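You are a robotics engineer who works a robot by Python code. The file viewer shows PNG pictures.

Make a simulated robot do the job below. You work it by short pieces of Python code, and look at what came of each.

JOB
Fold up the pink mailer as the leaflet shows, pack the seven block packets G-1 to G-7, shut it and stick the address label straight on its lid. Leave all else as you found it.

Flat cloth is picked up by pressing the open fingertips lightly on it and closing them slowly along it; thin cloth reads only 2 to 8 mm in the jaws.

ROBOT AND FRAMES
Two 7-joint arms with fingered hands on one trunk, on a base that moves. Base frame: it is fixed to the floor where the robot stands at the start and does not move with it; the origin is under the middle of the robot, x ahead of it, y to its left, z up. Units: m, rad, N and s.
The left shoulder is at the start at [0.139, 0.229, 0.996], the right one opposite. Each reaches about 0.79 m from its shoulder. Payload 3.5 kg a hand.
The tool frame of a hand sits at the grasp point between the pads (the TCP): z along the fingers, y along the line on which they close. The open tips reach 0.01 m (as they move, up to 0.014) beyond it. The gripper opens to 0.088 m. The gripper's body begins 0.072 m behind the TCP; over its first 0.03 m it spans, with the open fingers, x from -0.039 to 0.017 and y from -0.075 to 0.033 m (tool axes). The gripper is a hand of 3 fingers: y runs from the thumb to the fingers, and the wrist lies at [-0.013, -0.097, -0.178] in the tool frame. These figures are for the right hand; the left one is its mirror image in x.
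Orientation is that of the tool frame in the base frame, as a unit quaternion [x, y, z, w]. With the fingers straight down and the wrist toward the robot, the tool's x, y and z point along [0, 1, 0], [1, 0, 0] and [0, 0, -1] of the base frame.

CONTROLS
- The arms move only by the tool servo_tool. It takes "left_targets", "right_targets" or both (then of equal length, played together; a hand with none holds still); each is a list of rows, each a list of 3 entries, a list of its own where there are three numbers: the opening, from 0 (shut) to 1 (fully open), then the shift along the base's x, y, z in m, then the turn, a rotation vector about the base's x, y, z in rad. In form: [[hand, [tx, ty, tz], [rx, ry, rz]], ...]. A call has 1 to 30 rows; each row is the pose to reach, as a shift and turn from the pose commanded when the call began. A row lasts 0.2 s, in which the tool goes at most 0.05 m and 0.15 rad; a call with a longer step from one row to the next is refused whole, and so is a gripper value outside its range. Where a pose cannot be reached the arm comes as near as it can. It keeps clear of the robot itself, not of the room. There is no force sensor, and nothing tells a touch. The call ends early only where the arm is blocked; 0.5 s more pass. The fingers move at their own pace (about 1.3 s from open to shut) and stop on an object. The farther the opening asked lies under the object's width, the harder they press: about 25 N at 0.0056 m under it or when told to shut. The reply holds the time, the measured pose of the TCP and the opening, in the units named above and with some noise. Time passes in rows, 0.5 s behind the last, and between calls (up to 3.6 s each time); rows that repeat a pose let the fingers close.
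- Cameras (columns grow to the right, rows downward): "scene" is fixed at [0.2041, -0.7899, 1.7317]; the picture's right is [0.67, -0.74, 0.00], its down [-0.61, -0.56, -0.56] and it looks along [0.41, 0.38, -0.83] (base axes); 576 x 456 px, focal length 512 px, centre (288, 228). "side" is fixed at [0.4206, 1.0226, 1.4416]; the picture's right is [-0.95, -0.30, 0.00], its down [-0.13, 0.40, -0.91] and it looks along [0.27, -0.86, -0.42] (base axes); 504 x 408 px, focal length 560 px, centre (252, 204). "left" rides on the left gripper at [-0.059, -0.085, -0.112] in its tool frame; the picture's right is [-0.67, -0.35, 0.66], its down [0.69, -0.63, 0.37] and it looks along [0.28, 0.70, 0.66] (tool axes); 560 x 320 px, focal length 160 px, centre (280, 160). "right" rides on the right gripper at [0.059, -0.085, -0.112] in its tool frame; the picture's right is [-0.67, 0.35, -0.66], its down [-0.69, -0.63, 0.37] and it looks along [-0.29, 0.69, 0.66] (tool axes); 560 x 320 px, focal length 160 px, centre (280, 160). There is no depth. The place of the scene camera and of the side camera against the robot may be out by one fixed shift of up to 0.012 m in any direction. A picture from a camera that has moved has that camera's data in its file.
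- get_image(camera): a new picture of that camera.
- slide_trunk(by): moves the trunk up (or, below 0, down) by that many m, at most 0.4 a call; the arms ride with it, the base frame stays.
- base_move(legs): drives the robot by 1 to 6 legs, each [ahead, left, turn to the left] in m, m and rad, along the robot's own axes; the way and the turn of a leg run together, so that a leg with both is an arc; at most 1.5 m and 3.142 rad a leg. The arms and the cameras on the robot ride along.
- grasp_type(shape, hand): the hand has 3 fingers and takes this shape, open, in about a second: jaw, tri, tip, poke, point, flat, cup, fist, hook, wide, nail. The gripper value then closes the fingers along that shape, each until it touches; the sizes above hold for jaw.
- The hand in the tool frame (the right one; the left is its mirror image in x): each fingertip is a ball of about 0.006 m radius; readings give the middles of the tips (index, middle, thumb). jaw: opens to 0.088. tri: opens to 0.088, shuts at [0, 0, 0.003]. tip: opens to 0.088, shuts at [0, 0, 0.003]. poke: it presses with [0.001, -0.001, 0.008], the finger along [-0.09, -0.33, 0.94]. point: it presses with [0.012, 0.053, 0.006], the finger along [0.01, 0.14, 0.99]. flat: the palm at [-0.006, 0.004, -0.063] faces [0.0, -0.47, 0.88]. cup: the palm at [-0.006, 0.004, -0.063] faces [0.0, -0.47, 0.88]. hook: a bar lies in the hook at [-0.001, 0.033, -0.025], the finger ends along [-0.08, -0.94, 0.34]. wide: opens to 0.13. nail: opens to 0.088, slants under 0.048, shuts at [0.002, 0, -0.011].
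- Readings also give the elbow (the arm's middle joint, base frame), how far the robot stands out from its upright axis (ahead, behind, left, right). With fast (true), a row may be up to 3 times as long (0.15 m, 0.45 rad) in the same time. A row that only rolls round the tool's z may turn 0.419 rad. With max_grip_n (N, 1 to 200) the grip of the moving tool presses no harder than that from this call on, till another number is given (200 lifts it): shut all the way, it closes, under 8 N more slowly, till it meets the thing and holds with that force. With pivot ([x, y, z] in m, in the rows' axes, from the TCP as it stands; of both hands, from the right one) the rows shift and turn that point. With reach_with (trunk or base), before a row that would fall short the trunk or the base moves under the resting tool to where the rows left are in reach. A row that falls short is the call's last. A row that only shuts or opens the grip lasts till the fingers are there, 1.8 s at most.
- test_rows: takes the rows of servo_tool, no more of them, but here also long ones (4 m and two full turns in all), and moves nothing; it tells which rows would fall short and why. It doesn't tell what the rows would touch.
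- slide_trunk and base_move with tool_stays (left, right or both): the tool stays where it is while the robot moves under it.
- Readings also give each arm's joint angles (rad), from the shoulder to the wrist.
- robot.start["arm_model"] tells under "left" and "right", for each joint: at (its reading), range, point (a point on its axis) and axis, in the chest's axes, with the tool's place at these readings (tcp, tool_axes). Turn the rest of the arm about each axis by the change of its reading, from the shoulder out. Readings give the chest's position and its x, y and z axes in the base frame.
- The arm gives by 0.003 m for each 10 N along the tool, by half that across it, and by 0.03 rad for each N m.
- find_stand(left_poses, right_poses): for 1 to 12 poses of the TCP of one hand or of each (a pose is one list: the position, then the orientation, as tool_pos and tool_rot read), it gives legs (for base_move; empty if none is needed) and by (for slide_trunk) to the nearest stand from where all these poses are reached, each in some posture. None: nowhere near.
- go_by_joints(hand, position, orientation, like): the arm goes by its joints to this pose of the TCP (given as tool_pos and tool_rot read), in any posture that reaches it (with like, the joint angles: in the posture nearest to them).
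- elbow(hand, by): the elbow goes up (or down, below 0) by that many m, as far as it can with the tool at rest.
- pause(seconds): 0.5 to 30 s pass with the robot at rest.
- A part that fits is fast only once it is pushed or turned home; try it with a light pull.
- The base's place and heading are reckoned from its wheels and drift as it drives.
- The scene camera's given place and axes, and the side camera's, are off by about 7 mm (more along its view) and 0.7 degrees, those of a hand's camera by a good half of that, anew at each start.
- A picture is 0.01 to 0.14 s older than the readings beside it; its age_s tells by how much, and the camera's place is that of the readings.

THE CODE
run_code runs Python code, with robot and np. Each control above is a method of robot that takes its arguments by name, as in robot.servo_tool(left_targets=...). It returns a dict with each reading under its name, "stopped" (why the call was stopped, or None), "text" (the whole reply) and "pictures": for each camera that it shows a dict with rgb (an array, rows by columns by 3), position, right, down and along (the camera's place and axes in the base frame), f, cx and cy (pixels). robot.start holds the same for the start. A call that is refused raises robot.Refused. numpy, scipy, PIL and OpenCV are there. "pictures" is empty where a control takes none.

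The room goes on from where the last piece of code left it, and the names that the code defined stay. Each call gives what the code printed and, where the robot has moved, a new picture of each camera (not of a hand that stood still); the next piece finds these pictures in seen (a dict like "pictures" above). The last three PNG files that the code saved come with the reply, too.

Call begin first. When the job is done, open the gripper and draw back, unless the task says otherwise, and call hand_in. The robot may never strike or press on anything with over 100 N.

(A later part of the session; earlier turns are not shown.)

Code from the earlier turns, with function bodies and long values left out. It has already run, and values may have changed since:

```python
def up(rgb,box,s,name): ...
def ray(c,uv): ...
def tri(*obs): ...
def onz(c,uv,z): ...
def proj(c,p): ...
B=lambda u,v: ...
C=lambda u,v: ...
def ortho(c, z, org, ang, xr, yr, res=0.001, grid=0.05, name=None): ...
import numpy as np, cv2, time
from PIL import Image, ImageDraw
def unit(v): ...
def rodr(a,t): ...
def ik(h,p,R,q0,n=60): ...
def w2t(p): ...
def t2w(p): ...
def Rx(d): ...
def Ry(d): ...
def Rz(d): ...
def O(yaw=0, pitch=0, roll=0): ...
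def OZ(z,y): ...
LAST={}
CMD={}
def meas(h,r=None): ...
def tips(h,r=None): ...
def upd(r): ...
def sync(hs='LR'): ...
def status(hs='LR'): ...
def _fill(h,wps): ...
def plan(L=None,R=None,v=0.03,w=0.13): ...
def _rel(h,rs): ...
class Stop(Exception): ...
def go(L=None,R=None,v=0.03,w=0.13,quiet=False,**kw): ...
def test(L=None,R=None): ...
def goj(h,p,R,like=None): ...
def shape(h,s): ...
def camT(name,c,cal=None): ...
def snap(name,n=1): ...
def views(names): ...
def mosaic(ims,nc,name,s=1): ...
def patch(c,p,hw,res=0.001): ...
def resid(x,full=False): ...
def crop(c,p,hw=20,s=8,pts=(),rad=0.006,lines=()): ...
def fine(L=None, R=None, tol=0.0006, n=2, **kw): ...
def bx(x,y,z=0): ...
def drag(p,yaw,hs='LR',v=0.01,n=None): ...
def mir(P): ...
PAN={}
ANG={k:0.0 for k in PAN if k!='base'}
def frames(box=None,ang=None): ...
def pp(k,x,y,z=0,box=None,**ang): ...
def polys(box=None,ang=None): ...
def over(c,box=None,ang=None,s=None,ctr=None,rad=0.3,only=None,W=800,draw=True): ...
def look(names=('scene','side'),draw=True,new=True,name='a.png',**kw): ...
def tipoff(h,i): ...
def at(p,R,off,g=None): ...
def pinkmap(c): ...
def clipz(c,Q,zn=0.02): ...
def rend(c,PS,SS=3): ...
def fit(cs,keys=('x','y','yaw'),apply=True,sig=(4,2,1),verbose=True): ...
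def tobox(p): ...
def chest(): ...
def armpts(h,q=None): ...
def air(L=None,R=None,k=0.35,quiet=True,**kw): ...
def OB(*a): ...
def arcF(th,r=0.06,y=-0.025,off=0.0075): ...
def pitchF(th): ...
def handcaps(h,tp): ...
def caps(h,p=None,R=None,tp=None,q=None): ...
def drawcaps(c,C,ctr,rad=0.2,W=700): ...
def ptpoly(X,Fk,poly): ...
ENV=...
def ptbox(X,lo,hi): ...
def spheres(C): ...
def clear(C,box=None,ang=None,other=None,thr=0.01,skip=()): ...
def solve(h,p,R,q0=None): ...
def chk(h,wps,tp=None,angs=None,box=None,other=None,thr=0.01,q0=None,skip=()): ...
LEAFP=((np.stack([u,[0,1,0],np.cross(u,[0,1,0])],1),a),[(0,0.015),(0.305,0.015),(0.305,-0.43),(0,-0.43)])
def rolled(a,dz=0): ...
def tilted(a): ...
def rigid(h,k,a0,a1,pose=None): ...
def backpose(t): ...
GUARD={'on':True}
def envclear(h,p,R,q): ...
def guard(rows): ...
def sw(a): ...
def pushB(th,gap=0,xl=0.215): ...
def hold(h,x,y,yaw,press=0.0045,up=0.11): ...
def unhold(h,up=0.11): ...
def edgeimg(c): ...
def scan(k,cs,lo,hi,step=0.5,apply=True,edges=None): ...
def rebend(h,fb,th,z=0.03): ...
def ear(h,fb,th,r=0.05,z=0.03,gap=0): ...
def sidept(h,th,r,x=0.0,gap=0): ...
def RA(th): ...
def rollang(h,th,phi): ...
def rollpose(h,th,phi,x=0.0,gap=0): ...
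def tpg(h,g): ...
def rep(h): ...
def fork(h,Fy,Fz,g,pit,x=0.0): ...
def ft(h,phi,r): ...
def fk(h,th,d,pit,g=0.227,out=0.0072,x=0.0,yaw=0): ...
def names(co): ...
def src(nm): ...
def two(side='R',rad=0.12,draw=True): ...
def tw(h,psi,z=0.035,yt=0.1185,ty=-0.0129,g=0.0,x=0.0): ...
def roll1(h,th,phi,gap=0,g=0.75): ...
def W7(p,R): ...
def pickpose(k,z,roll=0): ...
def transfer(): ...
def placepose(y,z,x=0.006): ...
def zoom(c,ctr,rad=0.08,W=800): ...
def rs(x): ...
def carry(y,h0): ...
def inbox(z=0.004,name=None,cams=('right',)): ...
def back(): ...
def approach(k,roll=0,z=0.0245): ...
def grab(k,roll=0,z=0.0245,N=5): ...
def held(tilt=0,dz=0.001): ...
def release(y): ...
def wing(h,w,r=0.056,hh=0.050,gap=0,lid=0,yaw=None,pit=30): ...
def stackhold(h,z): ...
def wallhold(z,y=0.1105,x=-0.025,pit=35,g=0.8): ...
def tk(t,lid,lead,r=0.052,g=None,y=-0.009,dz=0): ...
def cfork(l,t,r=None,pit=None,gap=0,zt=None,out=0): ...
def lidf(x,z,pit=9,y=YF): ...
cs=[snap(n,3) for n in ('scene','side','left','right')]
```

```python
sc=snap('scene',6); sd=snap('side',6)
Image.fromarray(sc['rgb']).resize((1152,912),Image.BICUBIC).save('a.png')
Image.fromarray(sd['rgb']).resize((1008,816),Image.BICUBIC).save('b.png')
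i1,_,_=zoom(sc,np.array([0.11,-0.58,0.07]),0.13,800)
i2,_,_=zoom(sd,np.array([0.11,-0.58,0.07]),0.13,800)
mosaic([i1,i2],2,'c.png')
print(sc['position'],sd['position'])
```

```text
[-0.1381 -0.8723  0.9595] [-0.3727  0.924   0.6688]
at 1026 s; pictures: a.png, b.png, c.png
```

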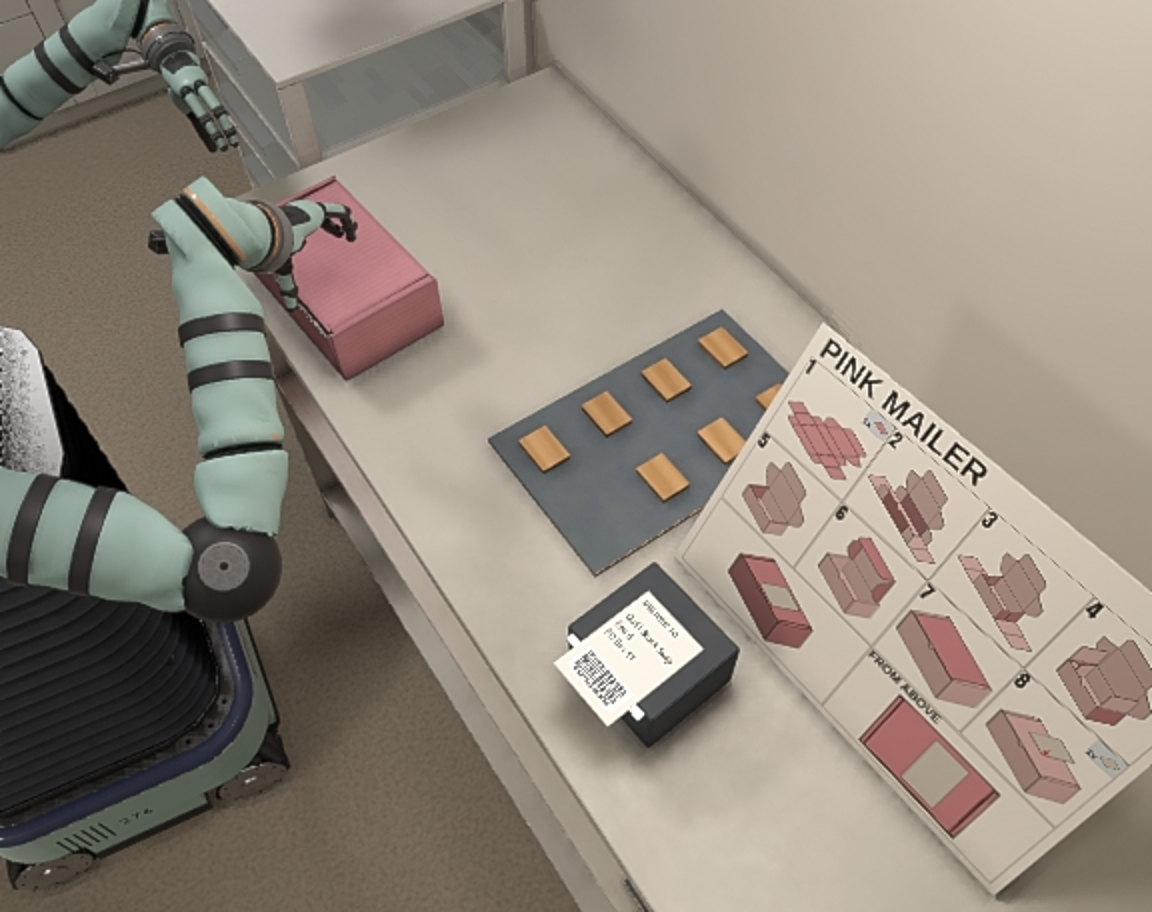

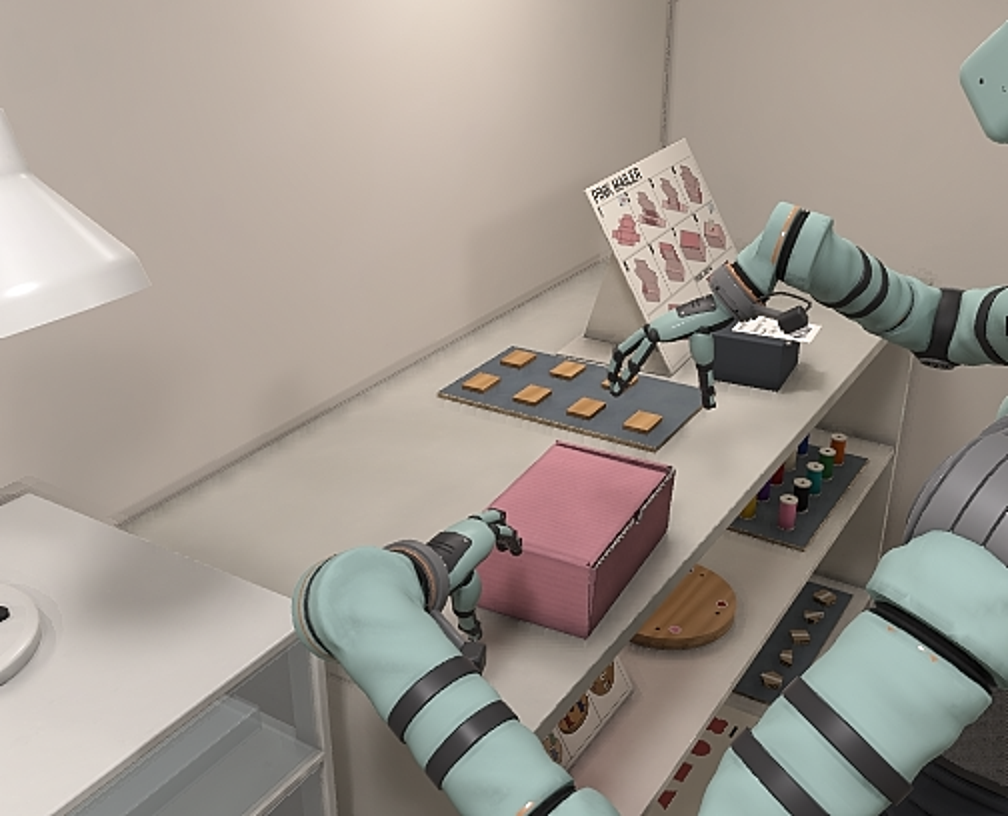

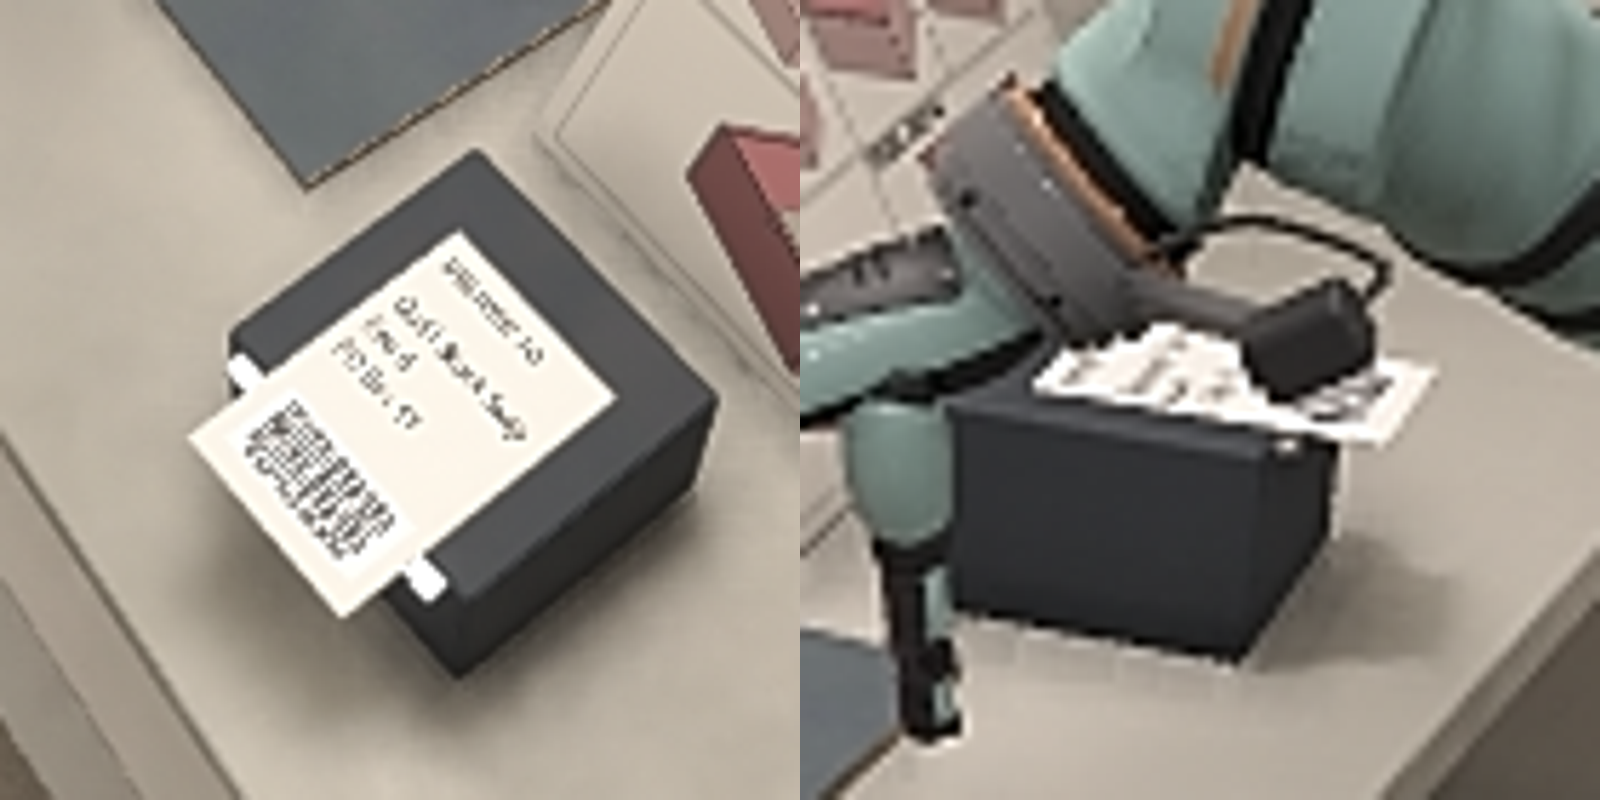

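```python
_,u1,_=zoom(sc,np.array([0.11,-0.58,0.07]),0.13,800)
_,u2,_=zoom(sd,np.array([0.11,-0.58,0.07]),0.13,800)
for nm,a,b in [('frontL',(187,437),(1383-800,443)),('frontR',(342,618),(1437-800,370)),('backL',(459,230),(1030-800,387))]:
    p,e=tri((sc,u1(*a)),(sd,u2(*b)));print(nm,p.round(4),e.round(4))
for z in (0.072,0.076,0.080):
    print(z,[onz(sc,u1(*a),z)[:2].round(4).tolist() for a in [(187,437),(342,618),(617,399),(459,230)]])
print('disp',tri((sc,u1(229,333)),(sd,u2(1258-800,438))), tri((sc,u1(473,148)),(sd,u2(945-800,403))))
# leaflet homography
src_pts=np.float32([[823,323],[676,557],[996,893]])/2
print(LEAFP)
i3,_,_=zoom(sc,onz(sc,(480,385),0.04),0.13,1000); i3.save('a.png')
ortho(sc,0.076,np.zeros(3),0,(0.0,0.22),(-0.68,-0.48),res=0.0003,grid=0.02,name='b.png')
```

```text
frontL [ 0.0437 -0.5541  0.0795] [0.0003 0.0003]
frontR [ 0.0509 -0.63    0.0781] [0.0001 0.0001]
backL [ 0.1579 -0.5435  0.079 ] [0.0007 0.0007]
0.072 [[0.0449, -0.5515], [0.0523, -0.6283], [0.1678, -0.6183], [0.161, -0.5406]]
0.076 [[0.0441, -0.5529], [0.0514, -0.6294], [0.1664, -0.6195], [0.1597, -0.5421]]
0.08 [[0.0432, -0.5544], [0.0506, -0.6305], [0.165, -0.6206], [0.1583, -0.5436]]
disp (array([ 0.0755, -0.5319,  0.0814]), array([0.0016, 0.0016])) (array([ 0.1791, -0.521 ,  0.0773]), array([0.0021, 0.0021]))
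((array([[ 0.486,  0.   , -0.874],
       [ 0.   ,  1.   ,  0.   ],
       [ 0.874,  0.   ,  0.486]]), array([ 0.2301, -0.5   ,  0.005 ])), [(0, 0.015), (0.305, 0.015), (0.305, -0.43), (0, -0.43)])
at 1026 s; pictures: a.png, b.png
```

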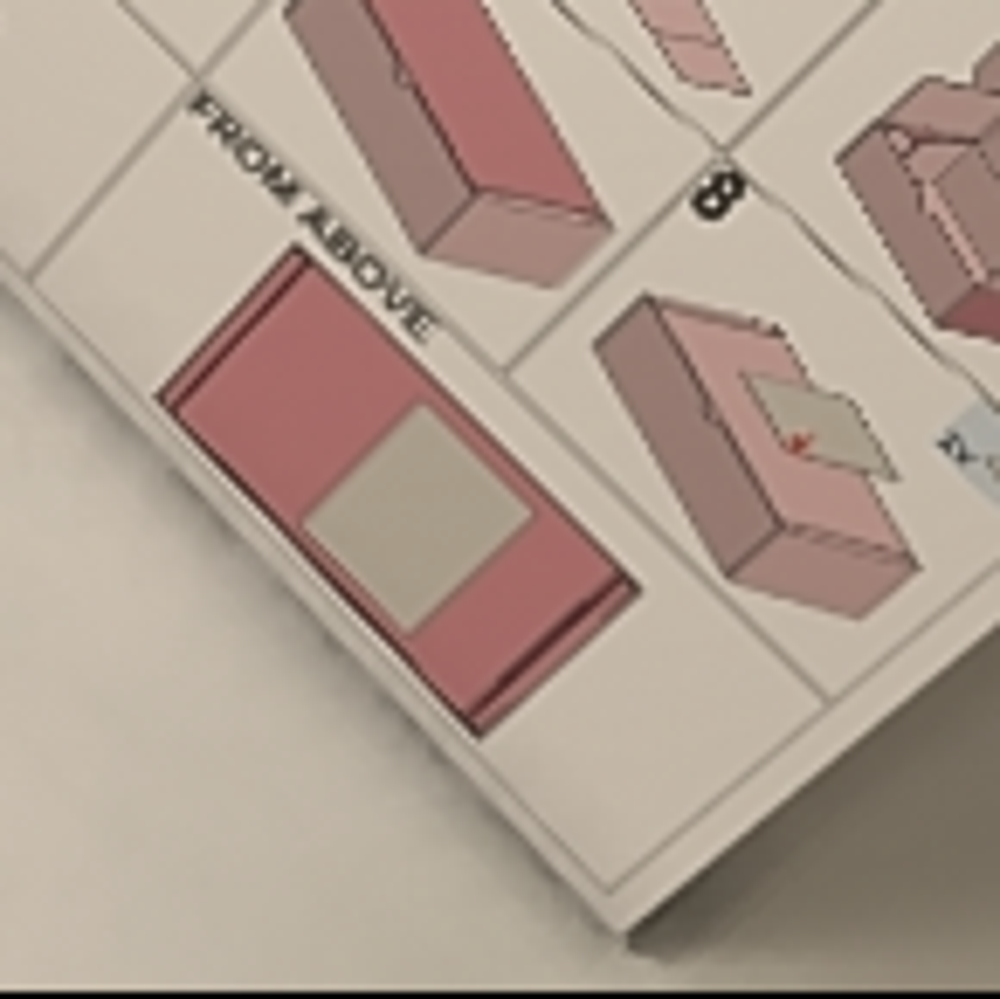

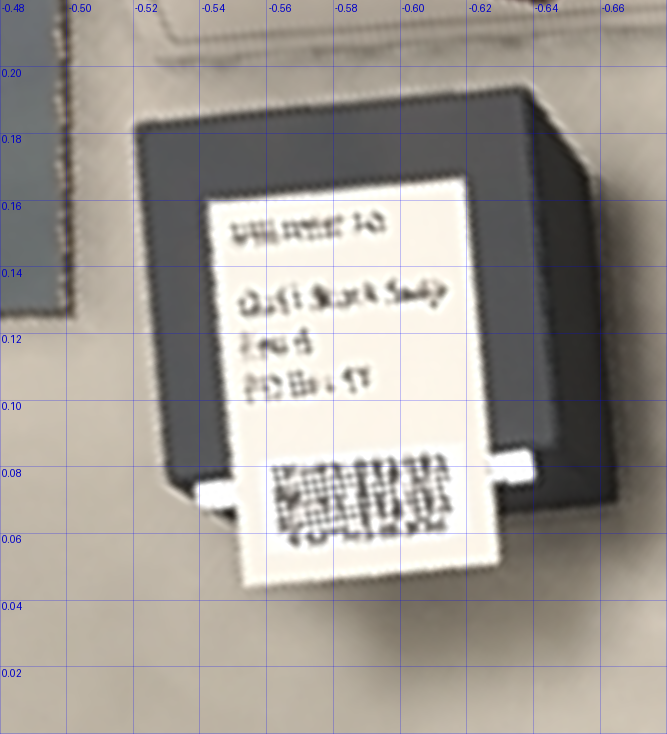

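```python
H=cv2.getPerspectiveTransform(np.float32([(297,246),(640,590),(479,738),(157,400)]),np.float32([(0.07,0.115),(0.07,-0.115),(-0.07,-0.115),(-0.07,0.115)]))
lc=cv2.perspectiveTransform(np.float32([[(423,402),(532,515),(411,635),(303,525)]]),H)[0];print(lc.round(4),lc.mean(0))
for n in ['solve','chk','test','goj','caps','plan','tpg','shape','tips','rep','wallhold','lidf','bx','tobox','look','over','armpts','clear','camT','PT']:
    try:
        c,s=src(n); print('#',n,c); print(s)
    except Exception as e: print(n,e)
print([k for k in LAST])
```

```text
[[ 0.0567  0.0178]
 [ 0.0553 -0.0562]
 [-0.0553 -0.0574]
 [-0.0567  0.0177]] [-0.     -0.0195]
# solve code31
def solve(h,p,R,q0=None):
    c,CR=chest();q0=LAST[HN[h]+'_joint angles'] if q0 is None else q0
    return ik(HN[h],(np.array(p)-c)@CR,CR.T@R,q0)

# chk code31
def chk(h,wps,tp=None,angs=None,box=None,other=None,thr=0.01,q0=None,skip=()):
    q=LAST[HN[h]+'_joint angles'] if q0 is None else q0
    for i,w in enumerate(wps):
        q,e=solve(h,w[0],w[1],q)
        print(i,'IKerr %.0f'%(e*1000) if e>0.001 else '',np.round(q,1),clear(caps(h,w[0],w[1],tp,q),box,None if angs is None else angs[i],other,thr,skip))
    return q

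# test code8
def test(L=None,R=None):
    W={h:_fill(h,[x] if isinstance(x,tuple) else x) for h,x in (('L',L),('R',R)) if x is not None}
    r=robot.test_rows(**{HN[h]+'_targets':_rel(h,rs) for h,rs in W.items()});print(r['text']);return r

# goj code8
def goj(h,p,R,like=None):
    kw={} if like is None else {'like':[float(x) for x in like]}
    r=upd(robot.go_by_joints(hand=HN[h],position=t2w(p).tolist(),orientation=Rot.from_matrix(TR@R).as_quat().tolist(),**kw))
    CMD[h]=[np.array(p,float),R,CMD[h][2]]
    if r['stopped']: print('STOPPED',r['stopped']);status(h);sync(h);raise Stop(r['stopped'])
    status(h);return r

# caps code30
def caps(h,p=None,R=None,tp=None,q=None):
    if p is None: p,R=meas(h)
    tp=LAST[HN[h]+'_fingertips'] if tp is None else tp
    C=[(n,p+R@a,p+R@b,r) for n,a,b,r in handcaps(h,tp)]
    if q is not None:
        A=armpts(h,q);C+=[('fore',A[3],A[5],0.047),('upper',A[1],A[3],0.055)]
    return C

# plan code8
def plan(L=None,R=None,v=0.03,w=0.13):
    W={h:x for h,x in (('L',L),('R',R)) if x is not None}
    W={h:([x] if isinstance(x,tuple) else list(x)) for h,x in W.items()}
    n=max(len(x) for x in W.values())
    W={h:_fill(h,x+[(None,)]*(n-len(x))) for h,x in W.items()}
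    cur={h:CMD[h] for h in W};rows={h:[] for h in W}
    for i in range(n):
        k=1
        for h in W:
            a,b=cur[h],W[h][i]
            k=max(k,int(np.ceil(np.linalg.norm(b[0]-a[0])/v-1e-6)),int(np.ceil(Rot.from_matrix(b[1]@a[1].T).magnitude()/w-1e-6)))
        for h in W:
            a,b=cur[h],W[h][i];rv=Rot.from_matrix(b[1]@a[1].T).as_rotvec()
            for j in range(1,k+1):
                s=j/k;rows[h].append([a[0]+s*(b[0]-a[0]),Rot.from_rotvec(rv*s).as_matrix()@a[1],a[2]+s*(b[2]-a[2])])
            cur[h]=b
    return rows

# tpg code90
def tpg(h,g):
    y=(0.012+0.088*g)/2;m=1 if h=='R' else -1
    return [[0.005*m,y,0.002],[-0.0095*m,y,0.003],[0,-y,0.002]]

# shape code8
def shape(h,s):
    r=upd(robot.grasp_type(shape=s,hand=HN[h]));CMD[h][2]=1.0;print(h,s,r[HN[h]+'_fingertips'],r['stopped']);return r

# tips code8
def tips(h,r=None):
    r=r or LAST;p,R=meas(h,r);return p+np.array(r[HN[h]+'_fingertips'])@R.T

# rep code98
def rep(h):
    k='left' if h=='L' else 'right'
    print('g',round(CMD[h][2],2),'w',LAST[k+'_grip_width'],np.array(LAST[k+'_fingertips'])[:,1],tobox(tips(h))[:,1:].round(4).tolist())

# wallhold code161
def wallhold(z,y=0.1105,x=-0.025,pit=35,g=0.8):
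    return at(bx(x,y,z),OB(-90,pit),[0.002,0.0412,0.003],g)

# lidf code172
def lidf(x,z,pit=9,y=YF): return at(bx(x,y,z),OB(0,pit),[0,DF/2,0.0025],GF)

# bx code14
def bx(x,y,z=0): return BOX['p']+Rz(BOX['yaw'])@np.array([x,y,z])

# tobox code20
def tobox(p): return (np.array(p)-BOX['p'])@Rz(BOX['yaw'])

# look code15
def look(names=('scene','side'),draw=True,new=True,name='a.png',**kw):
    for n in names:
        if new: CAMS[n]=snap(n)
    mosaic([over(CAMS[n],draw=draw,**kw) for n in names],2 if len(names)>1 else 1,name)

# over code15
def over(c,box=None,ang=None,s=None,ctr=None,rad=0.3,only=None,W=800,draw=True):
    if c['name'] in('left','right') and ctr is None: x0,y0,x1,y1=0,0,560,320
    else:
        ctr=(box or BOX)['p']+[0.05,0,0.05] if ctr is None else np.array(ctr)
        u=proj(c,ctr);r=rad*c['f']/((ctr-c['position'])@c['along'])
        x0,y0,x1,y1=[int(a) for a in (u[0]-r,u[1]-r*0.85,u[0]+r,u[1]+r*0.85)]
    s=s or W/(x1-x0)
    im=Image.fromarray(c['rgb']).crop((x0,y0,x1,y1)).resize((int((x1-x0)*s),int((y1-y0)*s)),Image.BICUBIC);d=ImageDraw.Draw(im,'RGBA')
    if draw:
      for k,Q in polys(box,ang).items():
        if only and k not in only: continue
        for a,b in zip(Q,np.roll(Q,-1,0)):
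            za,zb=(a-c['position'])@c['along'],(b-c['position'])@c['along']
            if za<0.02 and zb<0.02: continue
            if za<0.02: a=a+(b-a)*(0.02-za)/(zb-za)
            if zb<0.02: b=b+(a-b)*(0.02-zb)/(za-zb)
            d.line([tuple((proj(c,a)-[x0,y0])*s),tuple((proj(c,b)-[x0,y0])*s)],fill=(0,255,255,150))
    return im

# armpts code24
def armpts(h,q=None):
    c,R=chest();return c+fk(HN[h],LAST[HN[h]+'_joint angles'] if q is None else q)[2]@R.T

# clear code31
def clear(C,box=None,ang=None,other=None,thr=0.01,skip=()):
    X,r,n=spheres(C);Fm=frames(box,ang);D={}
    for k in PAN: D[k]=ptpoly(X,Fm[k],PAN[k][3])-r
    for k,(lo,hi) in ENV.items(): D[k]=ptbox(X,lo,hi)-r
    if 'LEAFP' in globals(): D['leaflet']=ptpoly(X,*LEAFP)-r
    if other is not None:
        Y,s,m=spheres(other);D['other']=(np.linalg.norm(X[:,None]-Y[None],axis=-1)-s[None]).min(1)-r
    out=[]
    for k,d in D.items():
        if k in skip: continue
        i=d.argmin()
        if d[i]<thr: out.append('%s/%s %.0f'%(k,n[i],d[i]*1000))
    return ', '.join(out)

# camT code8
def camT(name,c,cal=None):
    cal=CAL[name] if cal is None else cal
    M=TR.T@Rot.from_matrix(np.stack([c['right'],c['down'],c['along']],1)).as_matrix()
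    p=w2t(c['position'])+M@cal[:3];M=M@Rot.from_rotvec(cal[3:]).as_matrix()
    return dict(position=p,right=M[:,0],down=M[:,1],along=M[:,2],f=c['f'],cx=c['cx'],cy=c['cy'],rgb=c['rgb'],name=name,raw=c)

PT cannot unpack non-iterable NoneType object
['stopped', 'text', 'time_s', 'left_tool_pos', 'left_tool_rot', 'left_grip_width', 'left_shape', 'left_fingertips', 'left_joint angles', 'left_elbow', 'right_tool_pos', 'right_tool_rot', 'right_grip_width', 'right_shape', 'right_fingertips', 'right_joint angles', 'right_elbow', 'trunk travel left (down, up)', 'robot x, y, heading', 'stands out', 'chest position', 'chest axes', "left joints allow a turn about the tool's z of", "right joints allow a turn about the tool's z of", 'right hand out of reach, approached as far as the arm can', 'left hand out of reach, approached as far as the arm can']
at 1026 s; pictures: none, as the robot has not moved
```

```python
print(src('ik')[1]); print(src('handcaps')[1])
print({k:np.array(v[3]).round(4).tolist() for k,v in PAN.items() if k in('lid','base','bottom','B','F')}, list(PAN))
print(LAST['trunk travel left (down, up)'],LAST['robot x, y, heading'],chest())
print([j['range'] for j in robot.start['arm_model']['right']['joints']] if 'joints' in robot.start['arm_model']['right'] else robot.start['arm_model']['right'])
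LAB=dict(p=np.array([0.0470,-0.5922,0.079]),yaw=5.3)  # middle of the front edge
def lb(x,y=0,z=0): return LAB['p']+Rz(LAB['yaw'])@np.array([x,y,z])
for dx in (0,-0.06,-0.12):
  for dy in (-0.2,-0.35,-0.5):
    for pit in (90,80):
        q,e=solve('R',lb(0.008)-[dx,dy,0],O(5.3,pit))
        print(dx,dy,pit,np.round(q,2),round(e,4))
```

```text
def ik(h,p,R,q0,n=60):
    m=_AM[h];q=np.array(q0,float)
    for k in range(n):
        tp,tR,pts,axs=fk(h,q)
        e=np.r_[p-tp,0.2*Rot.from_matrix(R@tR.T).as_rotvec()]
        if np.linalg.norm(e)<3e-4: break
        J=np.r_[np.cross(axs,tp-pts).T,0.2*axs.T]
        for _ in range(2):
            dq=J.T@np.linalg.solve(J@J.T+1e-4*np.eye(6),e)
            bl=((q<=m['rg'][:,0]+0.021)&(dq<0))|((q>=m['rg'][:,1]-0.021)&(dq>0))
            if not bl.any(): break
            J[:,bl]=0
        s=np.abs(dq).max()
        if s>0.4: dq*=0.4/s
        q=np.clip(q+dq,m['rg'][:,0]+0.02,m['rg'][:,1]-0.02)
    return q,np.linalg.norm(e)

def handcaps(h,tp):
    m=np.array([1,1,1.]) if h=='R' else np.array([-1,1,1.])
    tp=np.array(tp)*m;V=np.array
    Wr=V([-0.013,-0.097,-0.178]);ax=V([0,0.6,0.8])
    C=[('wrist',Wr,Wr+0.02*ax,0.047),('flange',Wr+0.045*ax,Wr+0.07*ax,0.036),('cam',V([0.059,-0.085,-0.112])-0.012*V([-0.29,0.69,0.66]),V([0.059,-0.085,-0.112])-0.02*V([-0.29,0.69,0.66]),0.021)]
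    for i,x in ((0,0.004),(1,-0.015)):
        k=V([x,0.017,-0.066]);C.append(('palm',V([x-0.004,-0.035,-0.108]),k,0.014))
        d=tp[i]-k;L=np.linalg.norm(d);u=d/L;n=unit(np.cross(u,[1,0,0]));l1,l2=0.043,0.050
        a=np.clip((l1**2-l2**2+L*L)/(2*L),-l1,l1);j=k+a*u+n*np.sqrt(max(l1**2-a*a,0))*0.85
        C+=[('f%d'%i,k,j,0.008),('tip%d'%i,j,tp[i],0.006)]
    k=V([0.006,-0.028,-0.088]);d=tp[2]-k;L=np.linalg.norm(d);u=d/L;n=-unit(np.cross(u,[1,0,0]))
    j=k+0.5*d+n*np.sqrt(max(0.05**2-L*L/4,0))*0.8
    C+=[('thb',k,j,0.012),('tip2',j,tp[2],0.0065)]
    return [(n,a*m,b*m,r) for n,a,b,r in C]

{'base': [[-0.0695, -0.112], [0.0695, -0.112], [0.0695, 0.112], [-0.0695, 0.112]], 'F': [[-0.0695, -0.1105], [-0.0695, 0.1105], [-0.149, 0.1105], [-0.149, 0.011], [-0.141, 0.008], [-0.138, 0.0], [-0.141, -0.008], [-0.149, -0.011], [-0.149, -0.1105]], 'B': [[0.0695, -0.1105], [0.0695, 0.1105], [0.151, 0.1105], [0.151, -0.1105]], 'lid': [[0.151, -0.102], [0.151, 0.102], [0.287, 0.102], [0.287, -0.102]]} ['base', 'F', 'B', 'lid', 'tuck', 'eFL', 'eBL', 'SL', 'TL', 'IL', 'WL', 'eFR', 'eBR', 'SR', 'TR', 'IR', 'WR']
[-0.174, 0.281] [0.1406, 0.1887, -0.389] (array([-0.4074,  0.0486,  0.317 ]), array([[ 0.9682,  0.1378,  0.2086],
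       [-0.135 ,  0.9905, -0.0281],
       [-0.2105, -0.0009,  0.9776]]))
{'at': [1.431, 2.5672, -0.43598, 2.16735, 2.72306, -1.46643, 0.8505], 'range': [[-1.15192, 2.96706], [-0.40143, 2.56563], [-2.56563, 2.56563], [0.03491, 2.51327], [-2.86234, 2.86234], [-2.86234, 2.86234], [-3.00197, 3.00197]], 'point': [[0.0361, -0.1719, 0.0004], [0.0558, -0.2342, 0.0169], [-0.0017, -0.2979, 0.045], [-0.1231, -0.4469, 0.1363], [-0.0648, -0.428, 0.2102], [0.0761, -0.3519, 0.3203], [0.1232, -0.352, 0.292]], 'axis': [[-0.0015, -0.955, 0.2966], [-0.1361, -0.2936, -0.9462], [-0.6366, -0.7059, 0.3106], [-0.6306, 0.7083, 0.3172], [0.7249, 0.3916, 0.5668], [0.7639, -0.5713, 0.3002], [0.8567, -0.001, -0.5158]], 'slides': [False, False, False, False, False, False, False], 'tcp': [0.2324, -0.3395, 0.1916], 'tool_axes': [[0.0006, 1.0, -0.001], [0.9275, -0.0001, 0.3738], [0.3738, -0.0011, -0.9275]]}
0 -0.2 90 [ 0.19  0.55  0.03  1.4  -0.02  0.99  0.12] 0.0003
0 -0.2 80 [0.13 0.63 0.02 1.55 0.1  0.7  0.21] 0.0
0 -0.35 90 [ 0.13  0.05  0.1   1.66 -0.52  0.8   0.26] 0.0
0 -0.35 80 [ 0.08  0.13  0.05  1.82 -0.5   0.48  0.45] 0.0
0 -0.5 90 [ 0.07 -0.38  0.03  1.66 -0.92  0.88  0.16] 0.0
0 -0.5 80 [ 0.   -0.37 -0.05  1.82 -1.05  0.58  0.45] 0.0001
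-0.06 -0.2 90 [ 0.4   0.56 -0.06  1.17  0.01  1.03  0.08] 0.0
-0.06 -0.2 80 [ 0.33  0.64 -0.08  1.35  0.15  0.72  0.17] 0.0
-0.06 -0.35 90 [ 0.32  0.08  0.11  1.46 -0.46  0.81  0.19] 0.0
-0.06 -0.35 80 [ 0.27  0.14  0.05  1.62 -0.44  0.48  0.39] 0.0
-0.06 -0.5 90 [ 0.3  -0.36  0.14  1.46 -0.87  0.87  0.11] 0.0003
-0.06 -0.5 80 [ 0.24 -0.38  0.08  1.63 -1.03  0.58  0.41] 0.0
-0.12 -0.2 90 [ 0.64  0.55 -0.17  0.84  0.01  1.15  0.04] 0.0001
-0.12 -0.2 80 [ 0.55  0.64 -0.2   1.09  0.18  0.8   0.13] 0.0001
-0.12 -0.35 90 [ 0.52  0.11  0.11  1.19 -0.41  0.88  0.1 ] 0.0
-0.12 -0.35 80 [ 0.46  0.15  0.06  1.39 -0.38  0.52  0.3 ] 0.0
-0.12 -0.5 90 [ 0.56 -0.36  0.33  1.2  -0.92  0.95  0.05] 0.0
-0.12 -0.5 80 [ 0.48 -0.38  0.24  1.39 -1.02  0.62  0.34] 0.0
at 1026 s; pictures: none, as the robot has not moved
```

```python
air(L=(np.array([0.03,0.25,0.24]),CMD['L'][1]),R=(np.array([0.03,-0.20,0.22]),O(5,15)))
def basepose():
    x,y,h=LAST['robot x, y, heading'];return w2t(np.array([x,y,0.]))[:2],np.degrees(h)+14.4
print(basepose())
def base_by(dX,dY,dh=0,**kw):
    p,h=basepose();d=Rz(-h)@np.array([dX,dY,0.])
    r=upd(robot.base_move(legs=[[float(d[0]),float(d[1]),float(np.radians(dh))]],**kw));sync();print(r['stopped'],basepose());return r
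base_by(0,-0.27);status()
```

```text
(array([-0.4441,  0.0513]), np.float64(-7.888058230589023))
None (array([-0.4444, -0.217 ]), np.float64(-7.888058230589023))
L p [ 0.0286 -0.0216  0.243 ] err mm [0. 0. 0.] deg [0. 0. 0.] w 0.0718 q [ 0.48  1.    0.3   1.91  2.62 -1.66 -0.26] elb [-0.2   0.24  0.17]
R p [ 0.03   -0.4724  0.221 ] err mm [0. 0. 0.] deg [0. 0. 0.] w 0.0868 q [ 0.97  1.1  -0.38  2.34  1.42 -1.82  1.48] elb [-0.24 -0.72  0.24]
at 1031 s; pictures: scene, right, left, side
```

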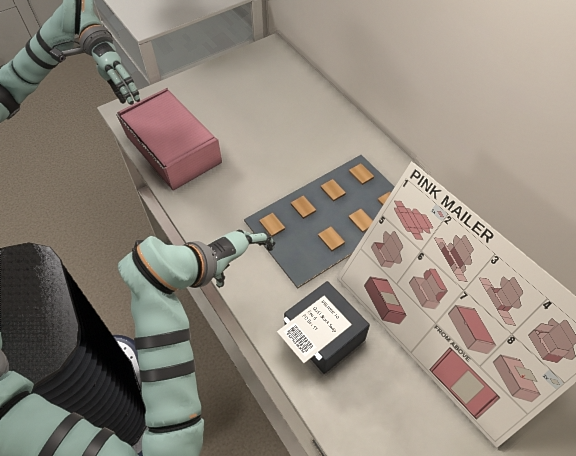

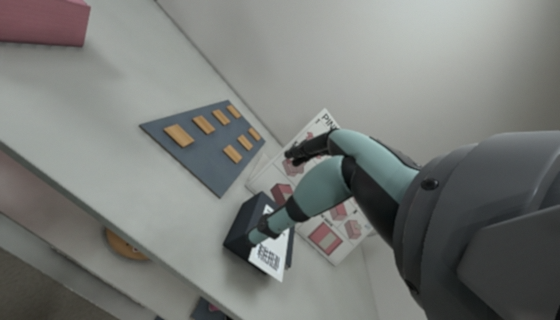

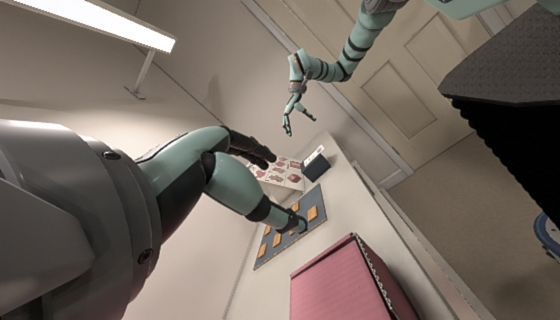

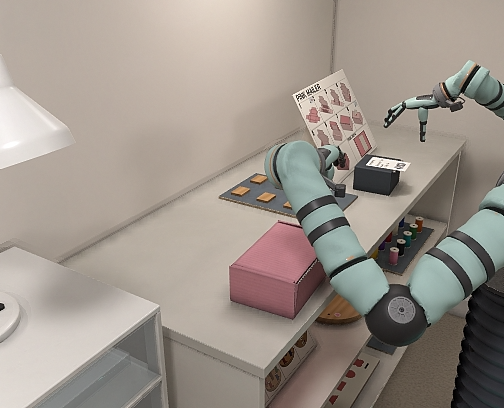

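```python
wp=[(np.array([0.03,-0.66,0.20]),O(5,5)),(np.array([0.085,-0.675,0.125]),O(5,0))]
chk('R',wp,thr=0.03)
air(R=wp,quiet=False)
c1=snap('right',4)
i1=ortho(c1,0.079,LAB['p'],np.radians(LAB['yaw']),(-0.03,0.16),(-0.08,0.08),res=0.00025,grid=0.02)
sc=snap('scene',3)
i2=ortho(sc,0.079,LAB['p'],np.radians(LAB['yaw']),(-0.03,0.16),(-0.08,0.08),res=0.00025,grid=0.02)
mosaic([i1,i2],2,'a.png')
```

```text
0  [ 0.6  1.4 -0.   1.9  1.7 -1.5  0.7] 
1  [ 0.8  1.2 -0.3  1.6  1.6 -1.5  0.6] 
R p [ 0.0851 -0.672   0.124 ] err mm [ 0.1  3.  -1. ] deg [ 0.1 -0.1  0.3] w 0.0868 q [ 0.73  1.1  -0.16  1.64  1.56 -1.54  0.58] elb [-0.28 -0.73  0.21]
at 1033 s; pictures: scene, right, side, a.png
```

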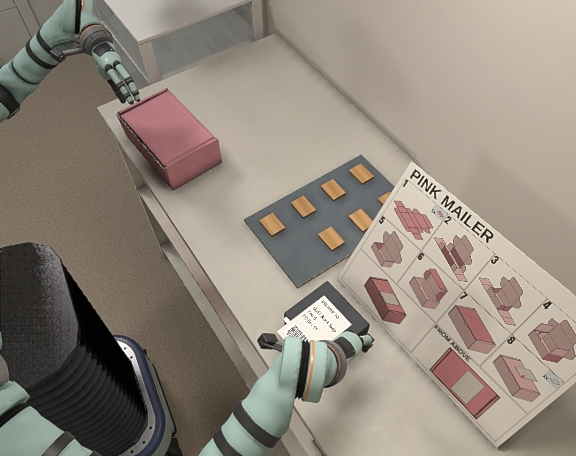

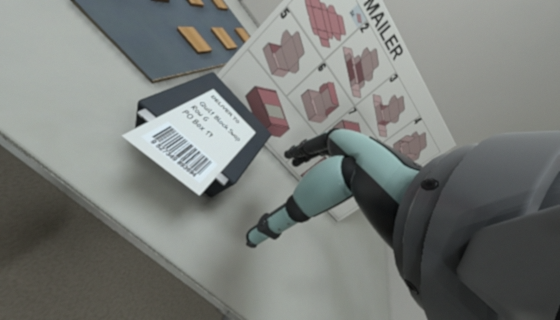

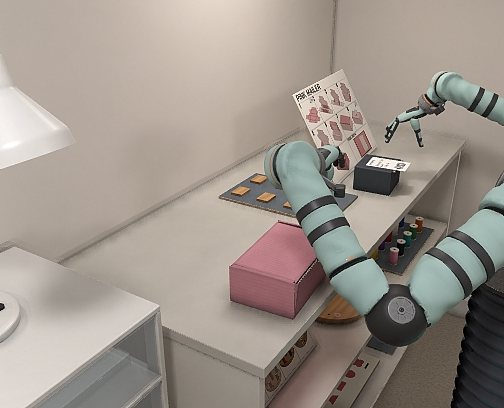

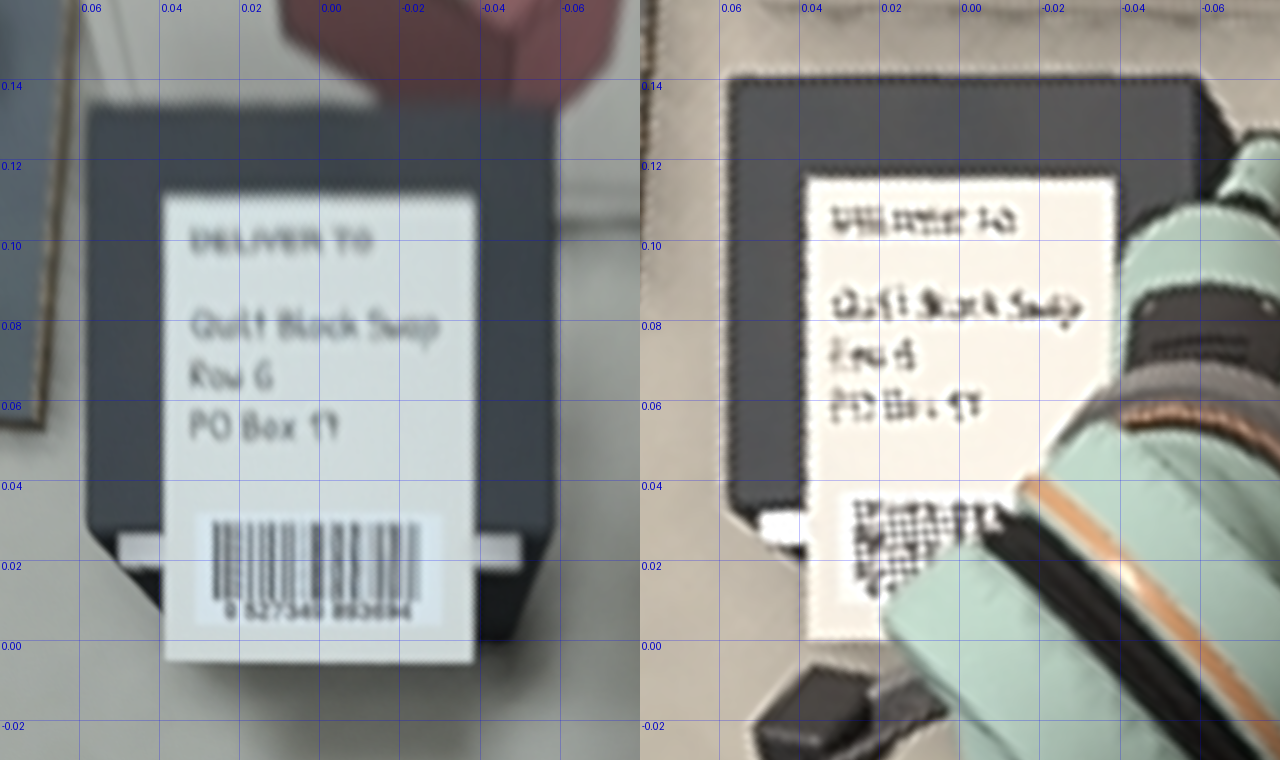

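```python
wp=[(np.array([0.04,-0.66,0.19]),O(5,5)),(np.array([0.01,-0.62,0.19]),O(5,30)),(np.array([0.0,-0.60,0.17]),O(5,60)),(lb(-0.05,0,0.05),O(5.3,80)),(lb(-0.045,0,0.0),O(5.3,90),0.45)]
chk('R',wp,thr=0.03)
test(R=wp);
chk('R',[(lb(0.005),O(5.3,90))],tp=tpg('R',0.45),thr=0.04)
```

```text
0  [ 0.6  1.3  0.   1.9  1.7 -1.6  0.7] 
1  [ 0.2  1.   0.3  2.3  1.2 -1.2  0.7] 
2  [-0.1  0.6  0.2  2.3  0.8 -0.4  0.1] 
3  [-0.1  0.7 -0.   2.   0.6  0.5 -0.2] 
4  [ 0.   0.6 -0.2  1.7  0.3  1.  -0.2] table/tip2 18
every row is in reach
right fingertips at the last pose, as now bent (base frame): [[0.415, -0.545, 0.903], [0.414, -0.559, 0.904], [0.413, -0.549, 0.804]]
0  [ 0.2  0.6 -0.2  1.6  0.3  0.9 -0.2] table/thb 25, printer/tip2 -15
at 1033 s; pictures: scene, side
```

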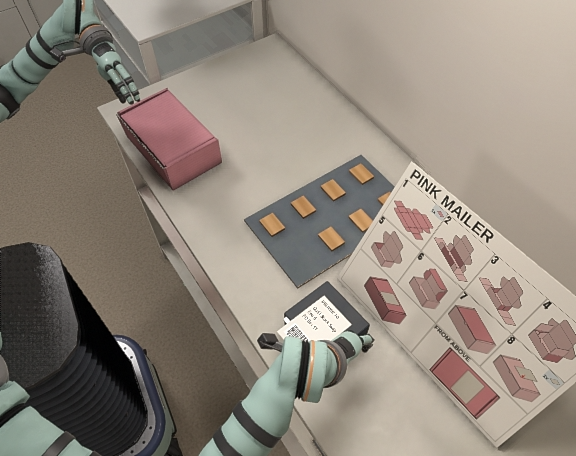

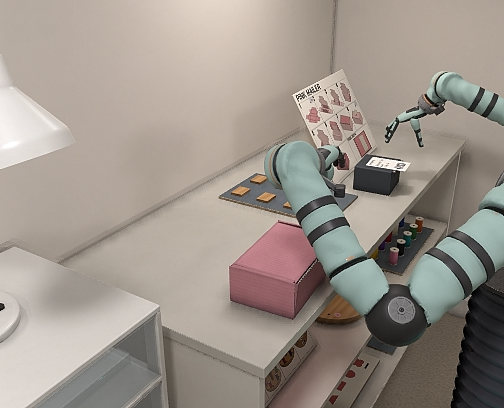

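```python
air(R=[(np.array([0.04,-0.66,0.19]),O(5,5),0.45),(np.array([0.01,-0.62,0.19]),O(5,30))],quiet=False)
c2=snap('right',2)
air(R=[(np.array([0.0,-0.60,0.17]),O(5,60)),(lb(-0.05,0,0.05),O(5.3,80))],quiet=False)
c3=snap('right',2)
air(R=[(lb(-0.04,0,0.0),O(5.3,90))],quiet=False)
c4=snap('right',3)
mosaic([Image.fromarray(c['rgb']).resize((840,480),Image.BICUBIC) for c in (c1,c2,c3,c4)],2,'a.png')
print(LAST['right_fingertips'])
```

```text
R p [ 0.0101 -0.6197  0.1893] err mm [ 0.1  0.3 -0.7] deg [-0.1 -0.1 -0.3] w 0.04 q [ 0.21  0.98  0.32  2.28  1.21 -1.22  0.67] elb [-0.4  -0.72  0.14]
R p [-0.002  -0.5975  0.1286] err mm [ 0.8 -0.6 -0.4] deg [ 0.  -0.2 -0.2] w 0.0396 q [-0.09  0.71 -0.05  2.01  0.65  0.54 -0.28] elb [-0.48 -0.65  0.08]
R p [ 0.0077 -0.5947  0.0771] err mm [ 0.6  1.2 -1.9] deg [ 0.  -0.   0.3] w 0.0396 q [ 0.03  0.65 -0.21  1.69  0.34  1.   -0.29] elb [-0.45 -0.64  0.06]
[[0.0053, 0.0262, 0.0036], [-0.0096, 0.0263, 0.003], [-0.0002, -0.0257, 0.0017]]
at 1039 s; pictures: scene, right, side, a.png
```

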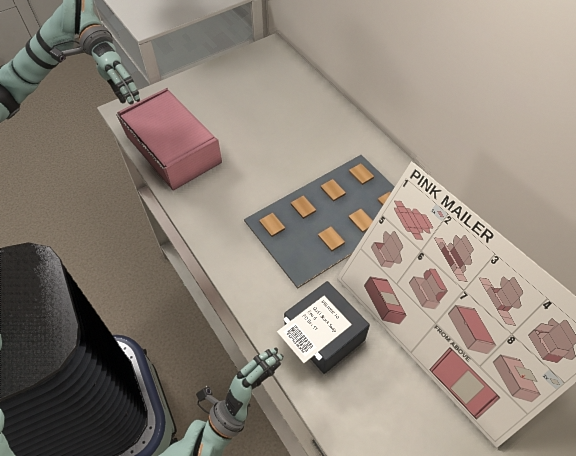

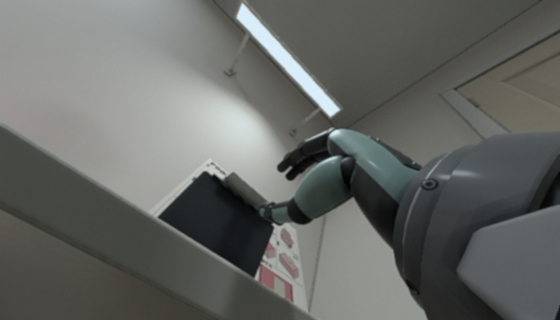

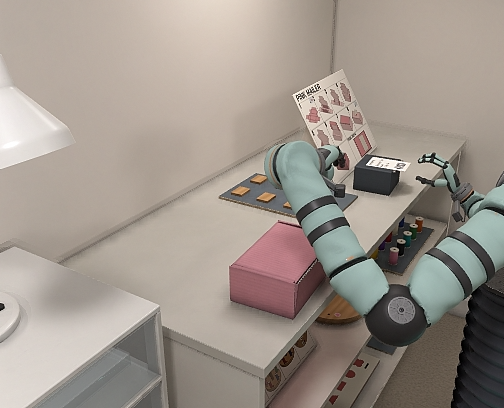

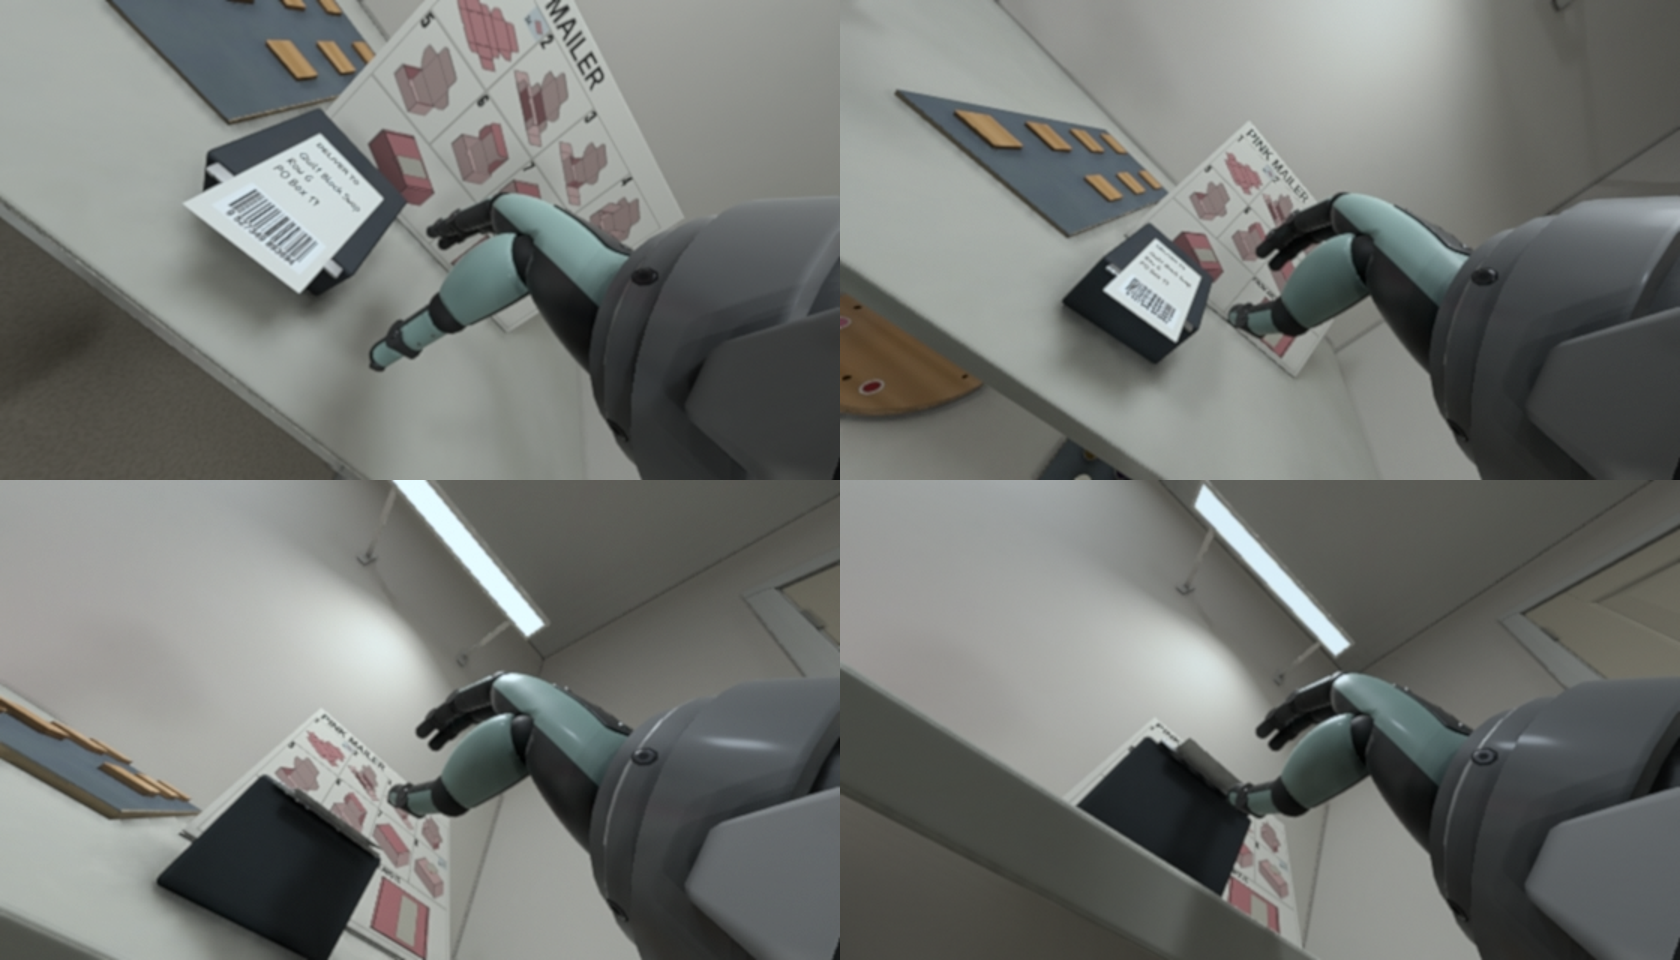

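```python
def labpoly(p=None,yaw=None,pit=0):
    p=LAB['p'] if p is None else p;yaw=LAB['yaw'] if yaw is None else yaw
    return [p+Rz(yaw)@Ry(pit)@np.array(v) for v in [(0,0.0385,0),(0,-0.0385,0),(0.1155,-0.0385,0),(0.1155,0.0385,0)]]
def zl(c,ctr,rad,Q,W=700,extra=()):
    im,u,P_=zoom(c,ctr,rad,W);d=ImageDraw.Draw(im,'RGBA')
    for q in Q:
        a=P_(q);d.ellipse([a[0]-3,a[1]-3,a[0]+3,a[1]+3],outline=(255,0,0,255))
    for q in extra:
        a=P_(q);d.ellipse([a[0]-3,a[1]-3,a[0]+3,a[1]+3],outline=(0,255,255,255))
    return im,u
sc=snap('scene',3);sd=snap('side',4)
Z=[zl(c,lb(0.01),0.07,labpoly(),560,tips('R') if c is not c1 and c is not c2 and c is not c3 else ()) for c in (c1,c2,c3,c4,sc,sd)]
mosaic([z[0] for z in Z],3,'a.png')
```

```text
at 1039 s; pictures: a.png
```

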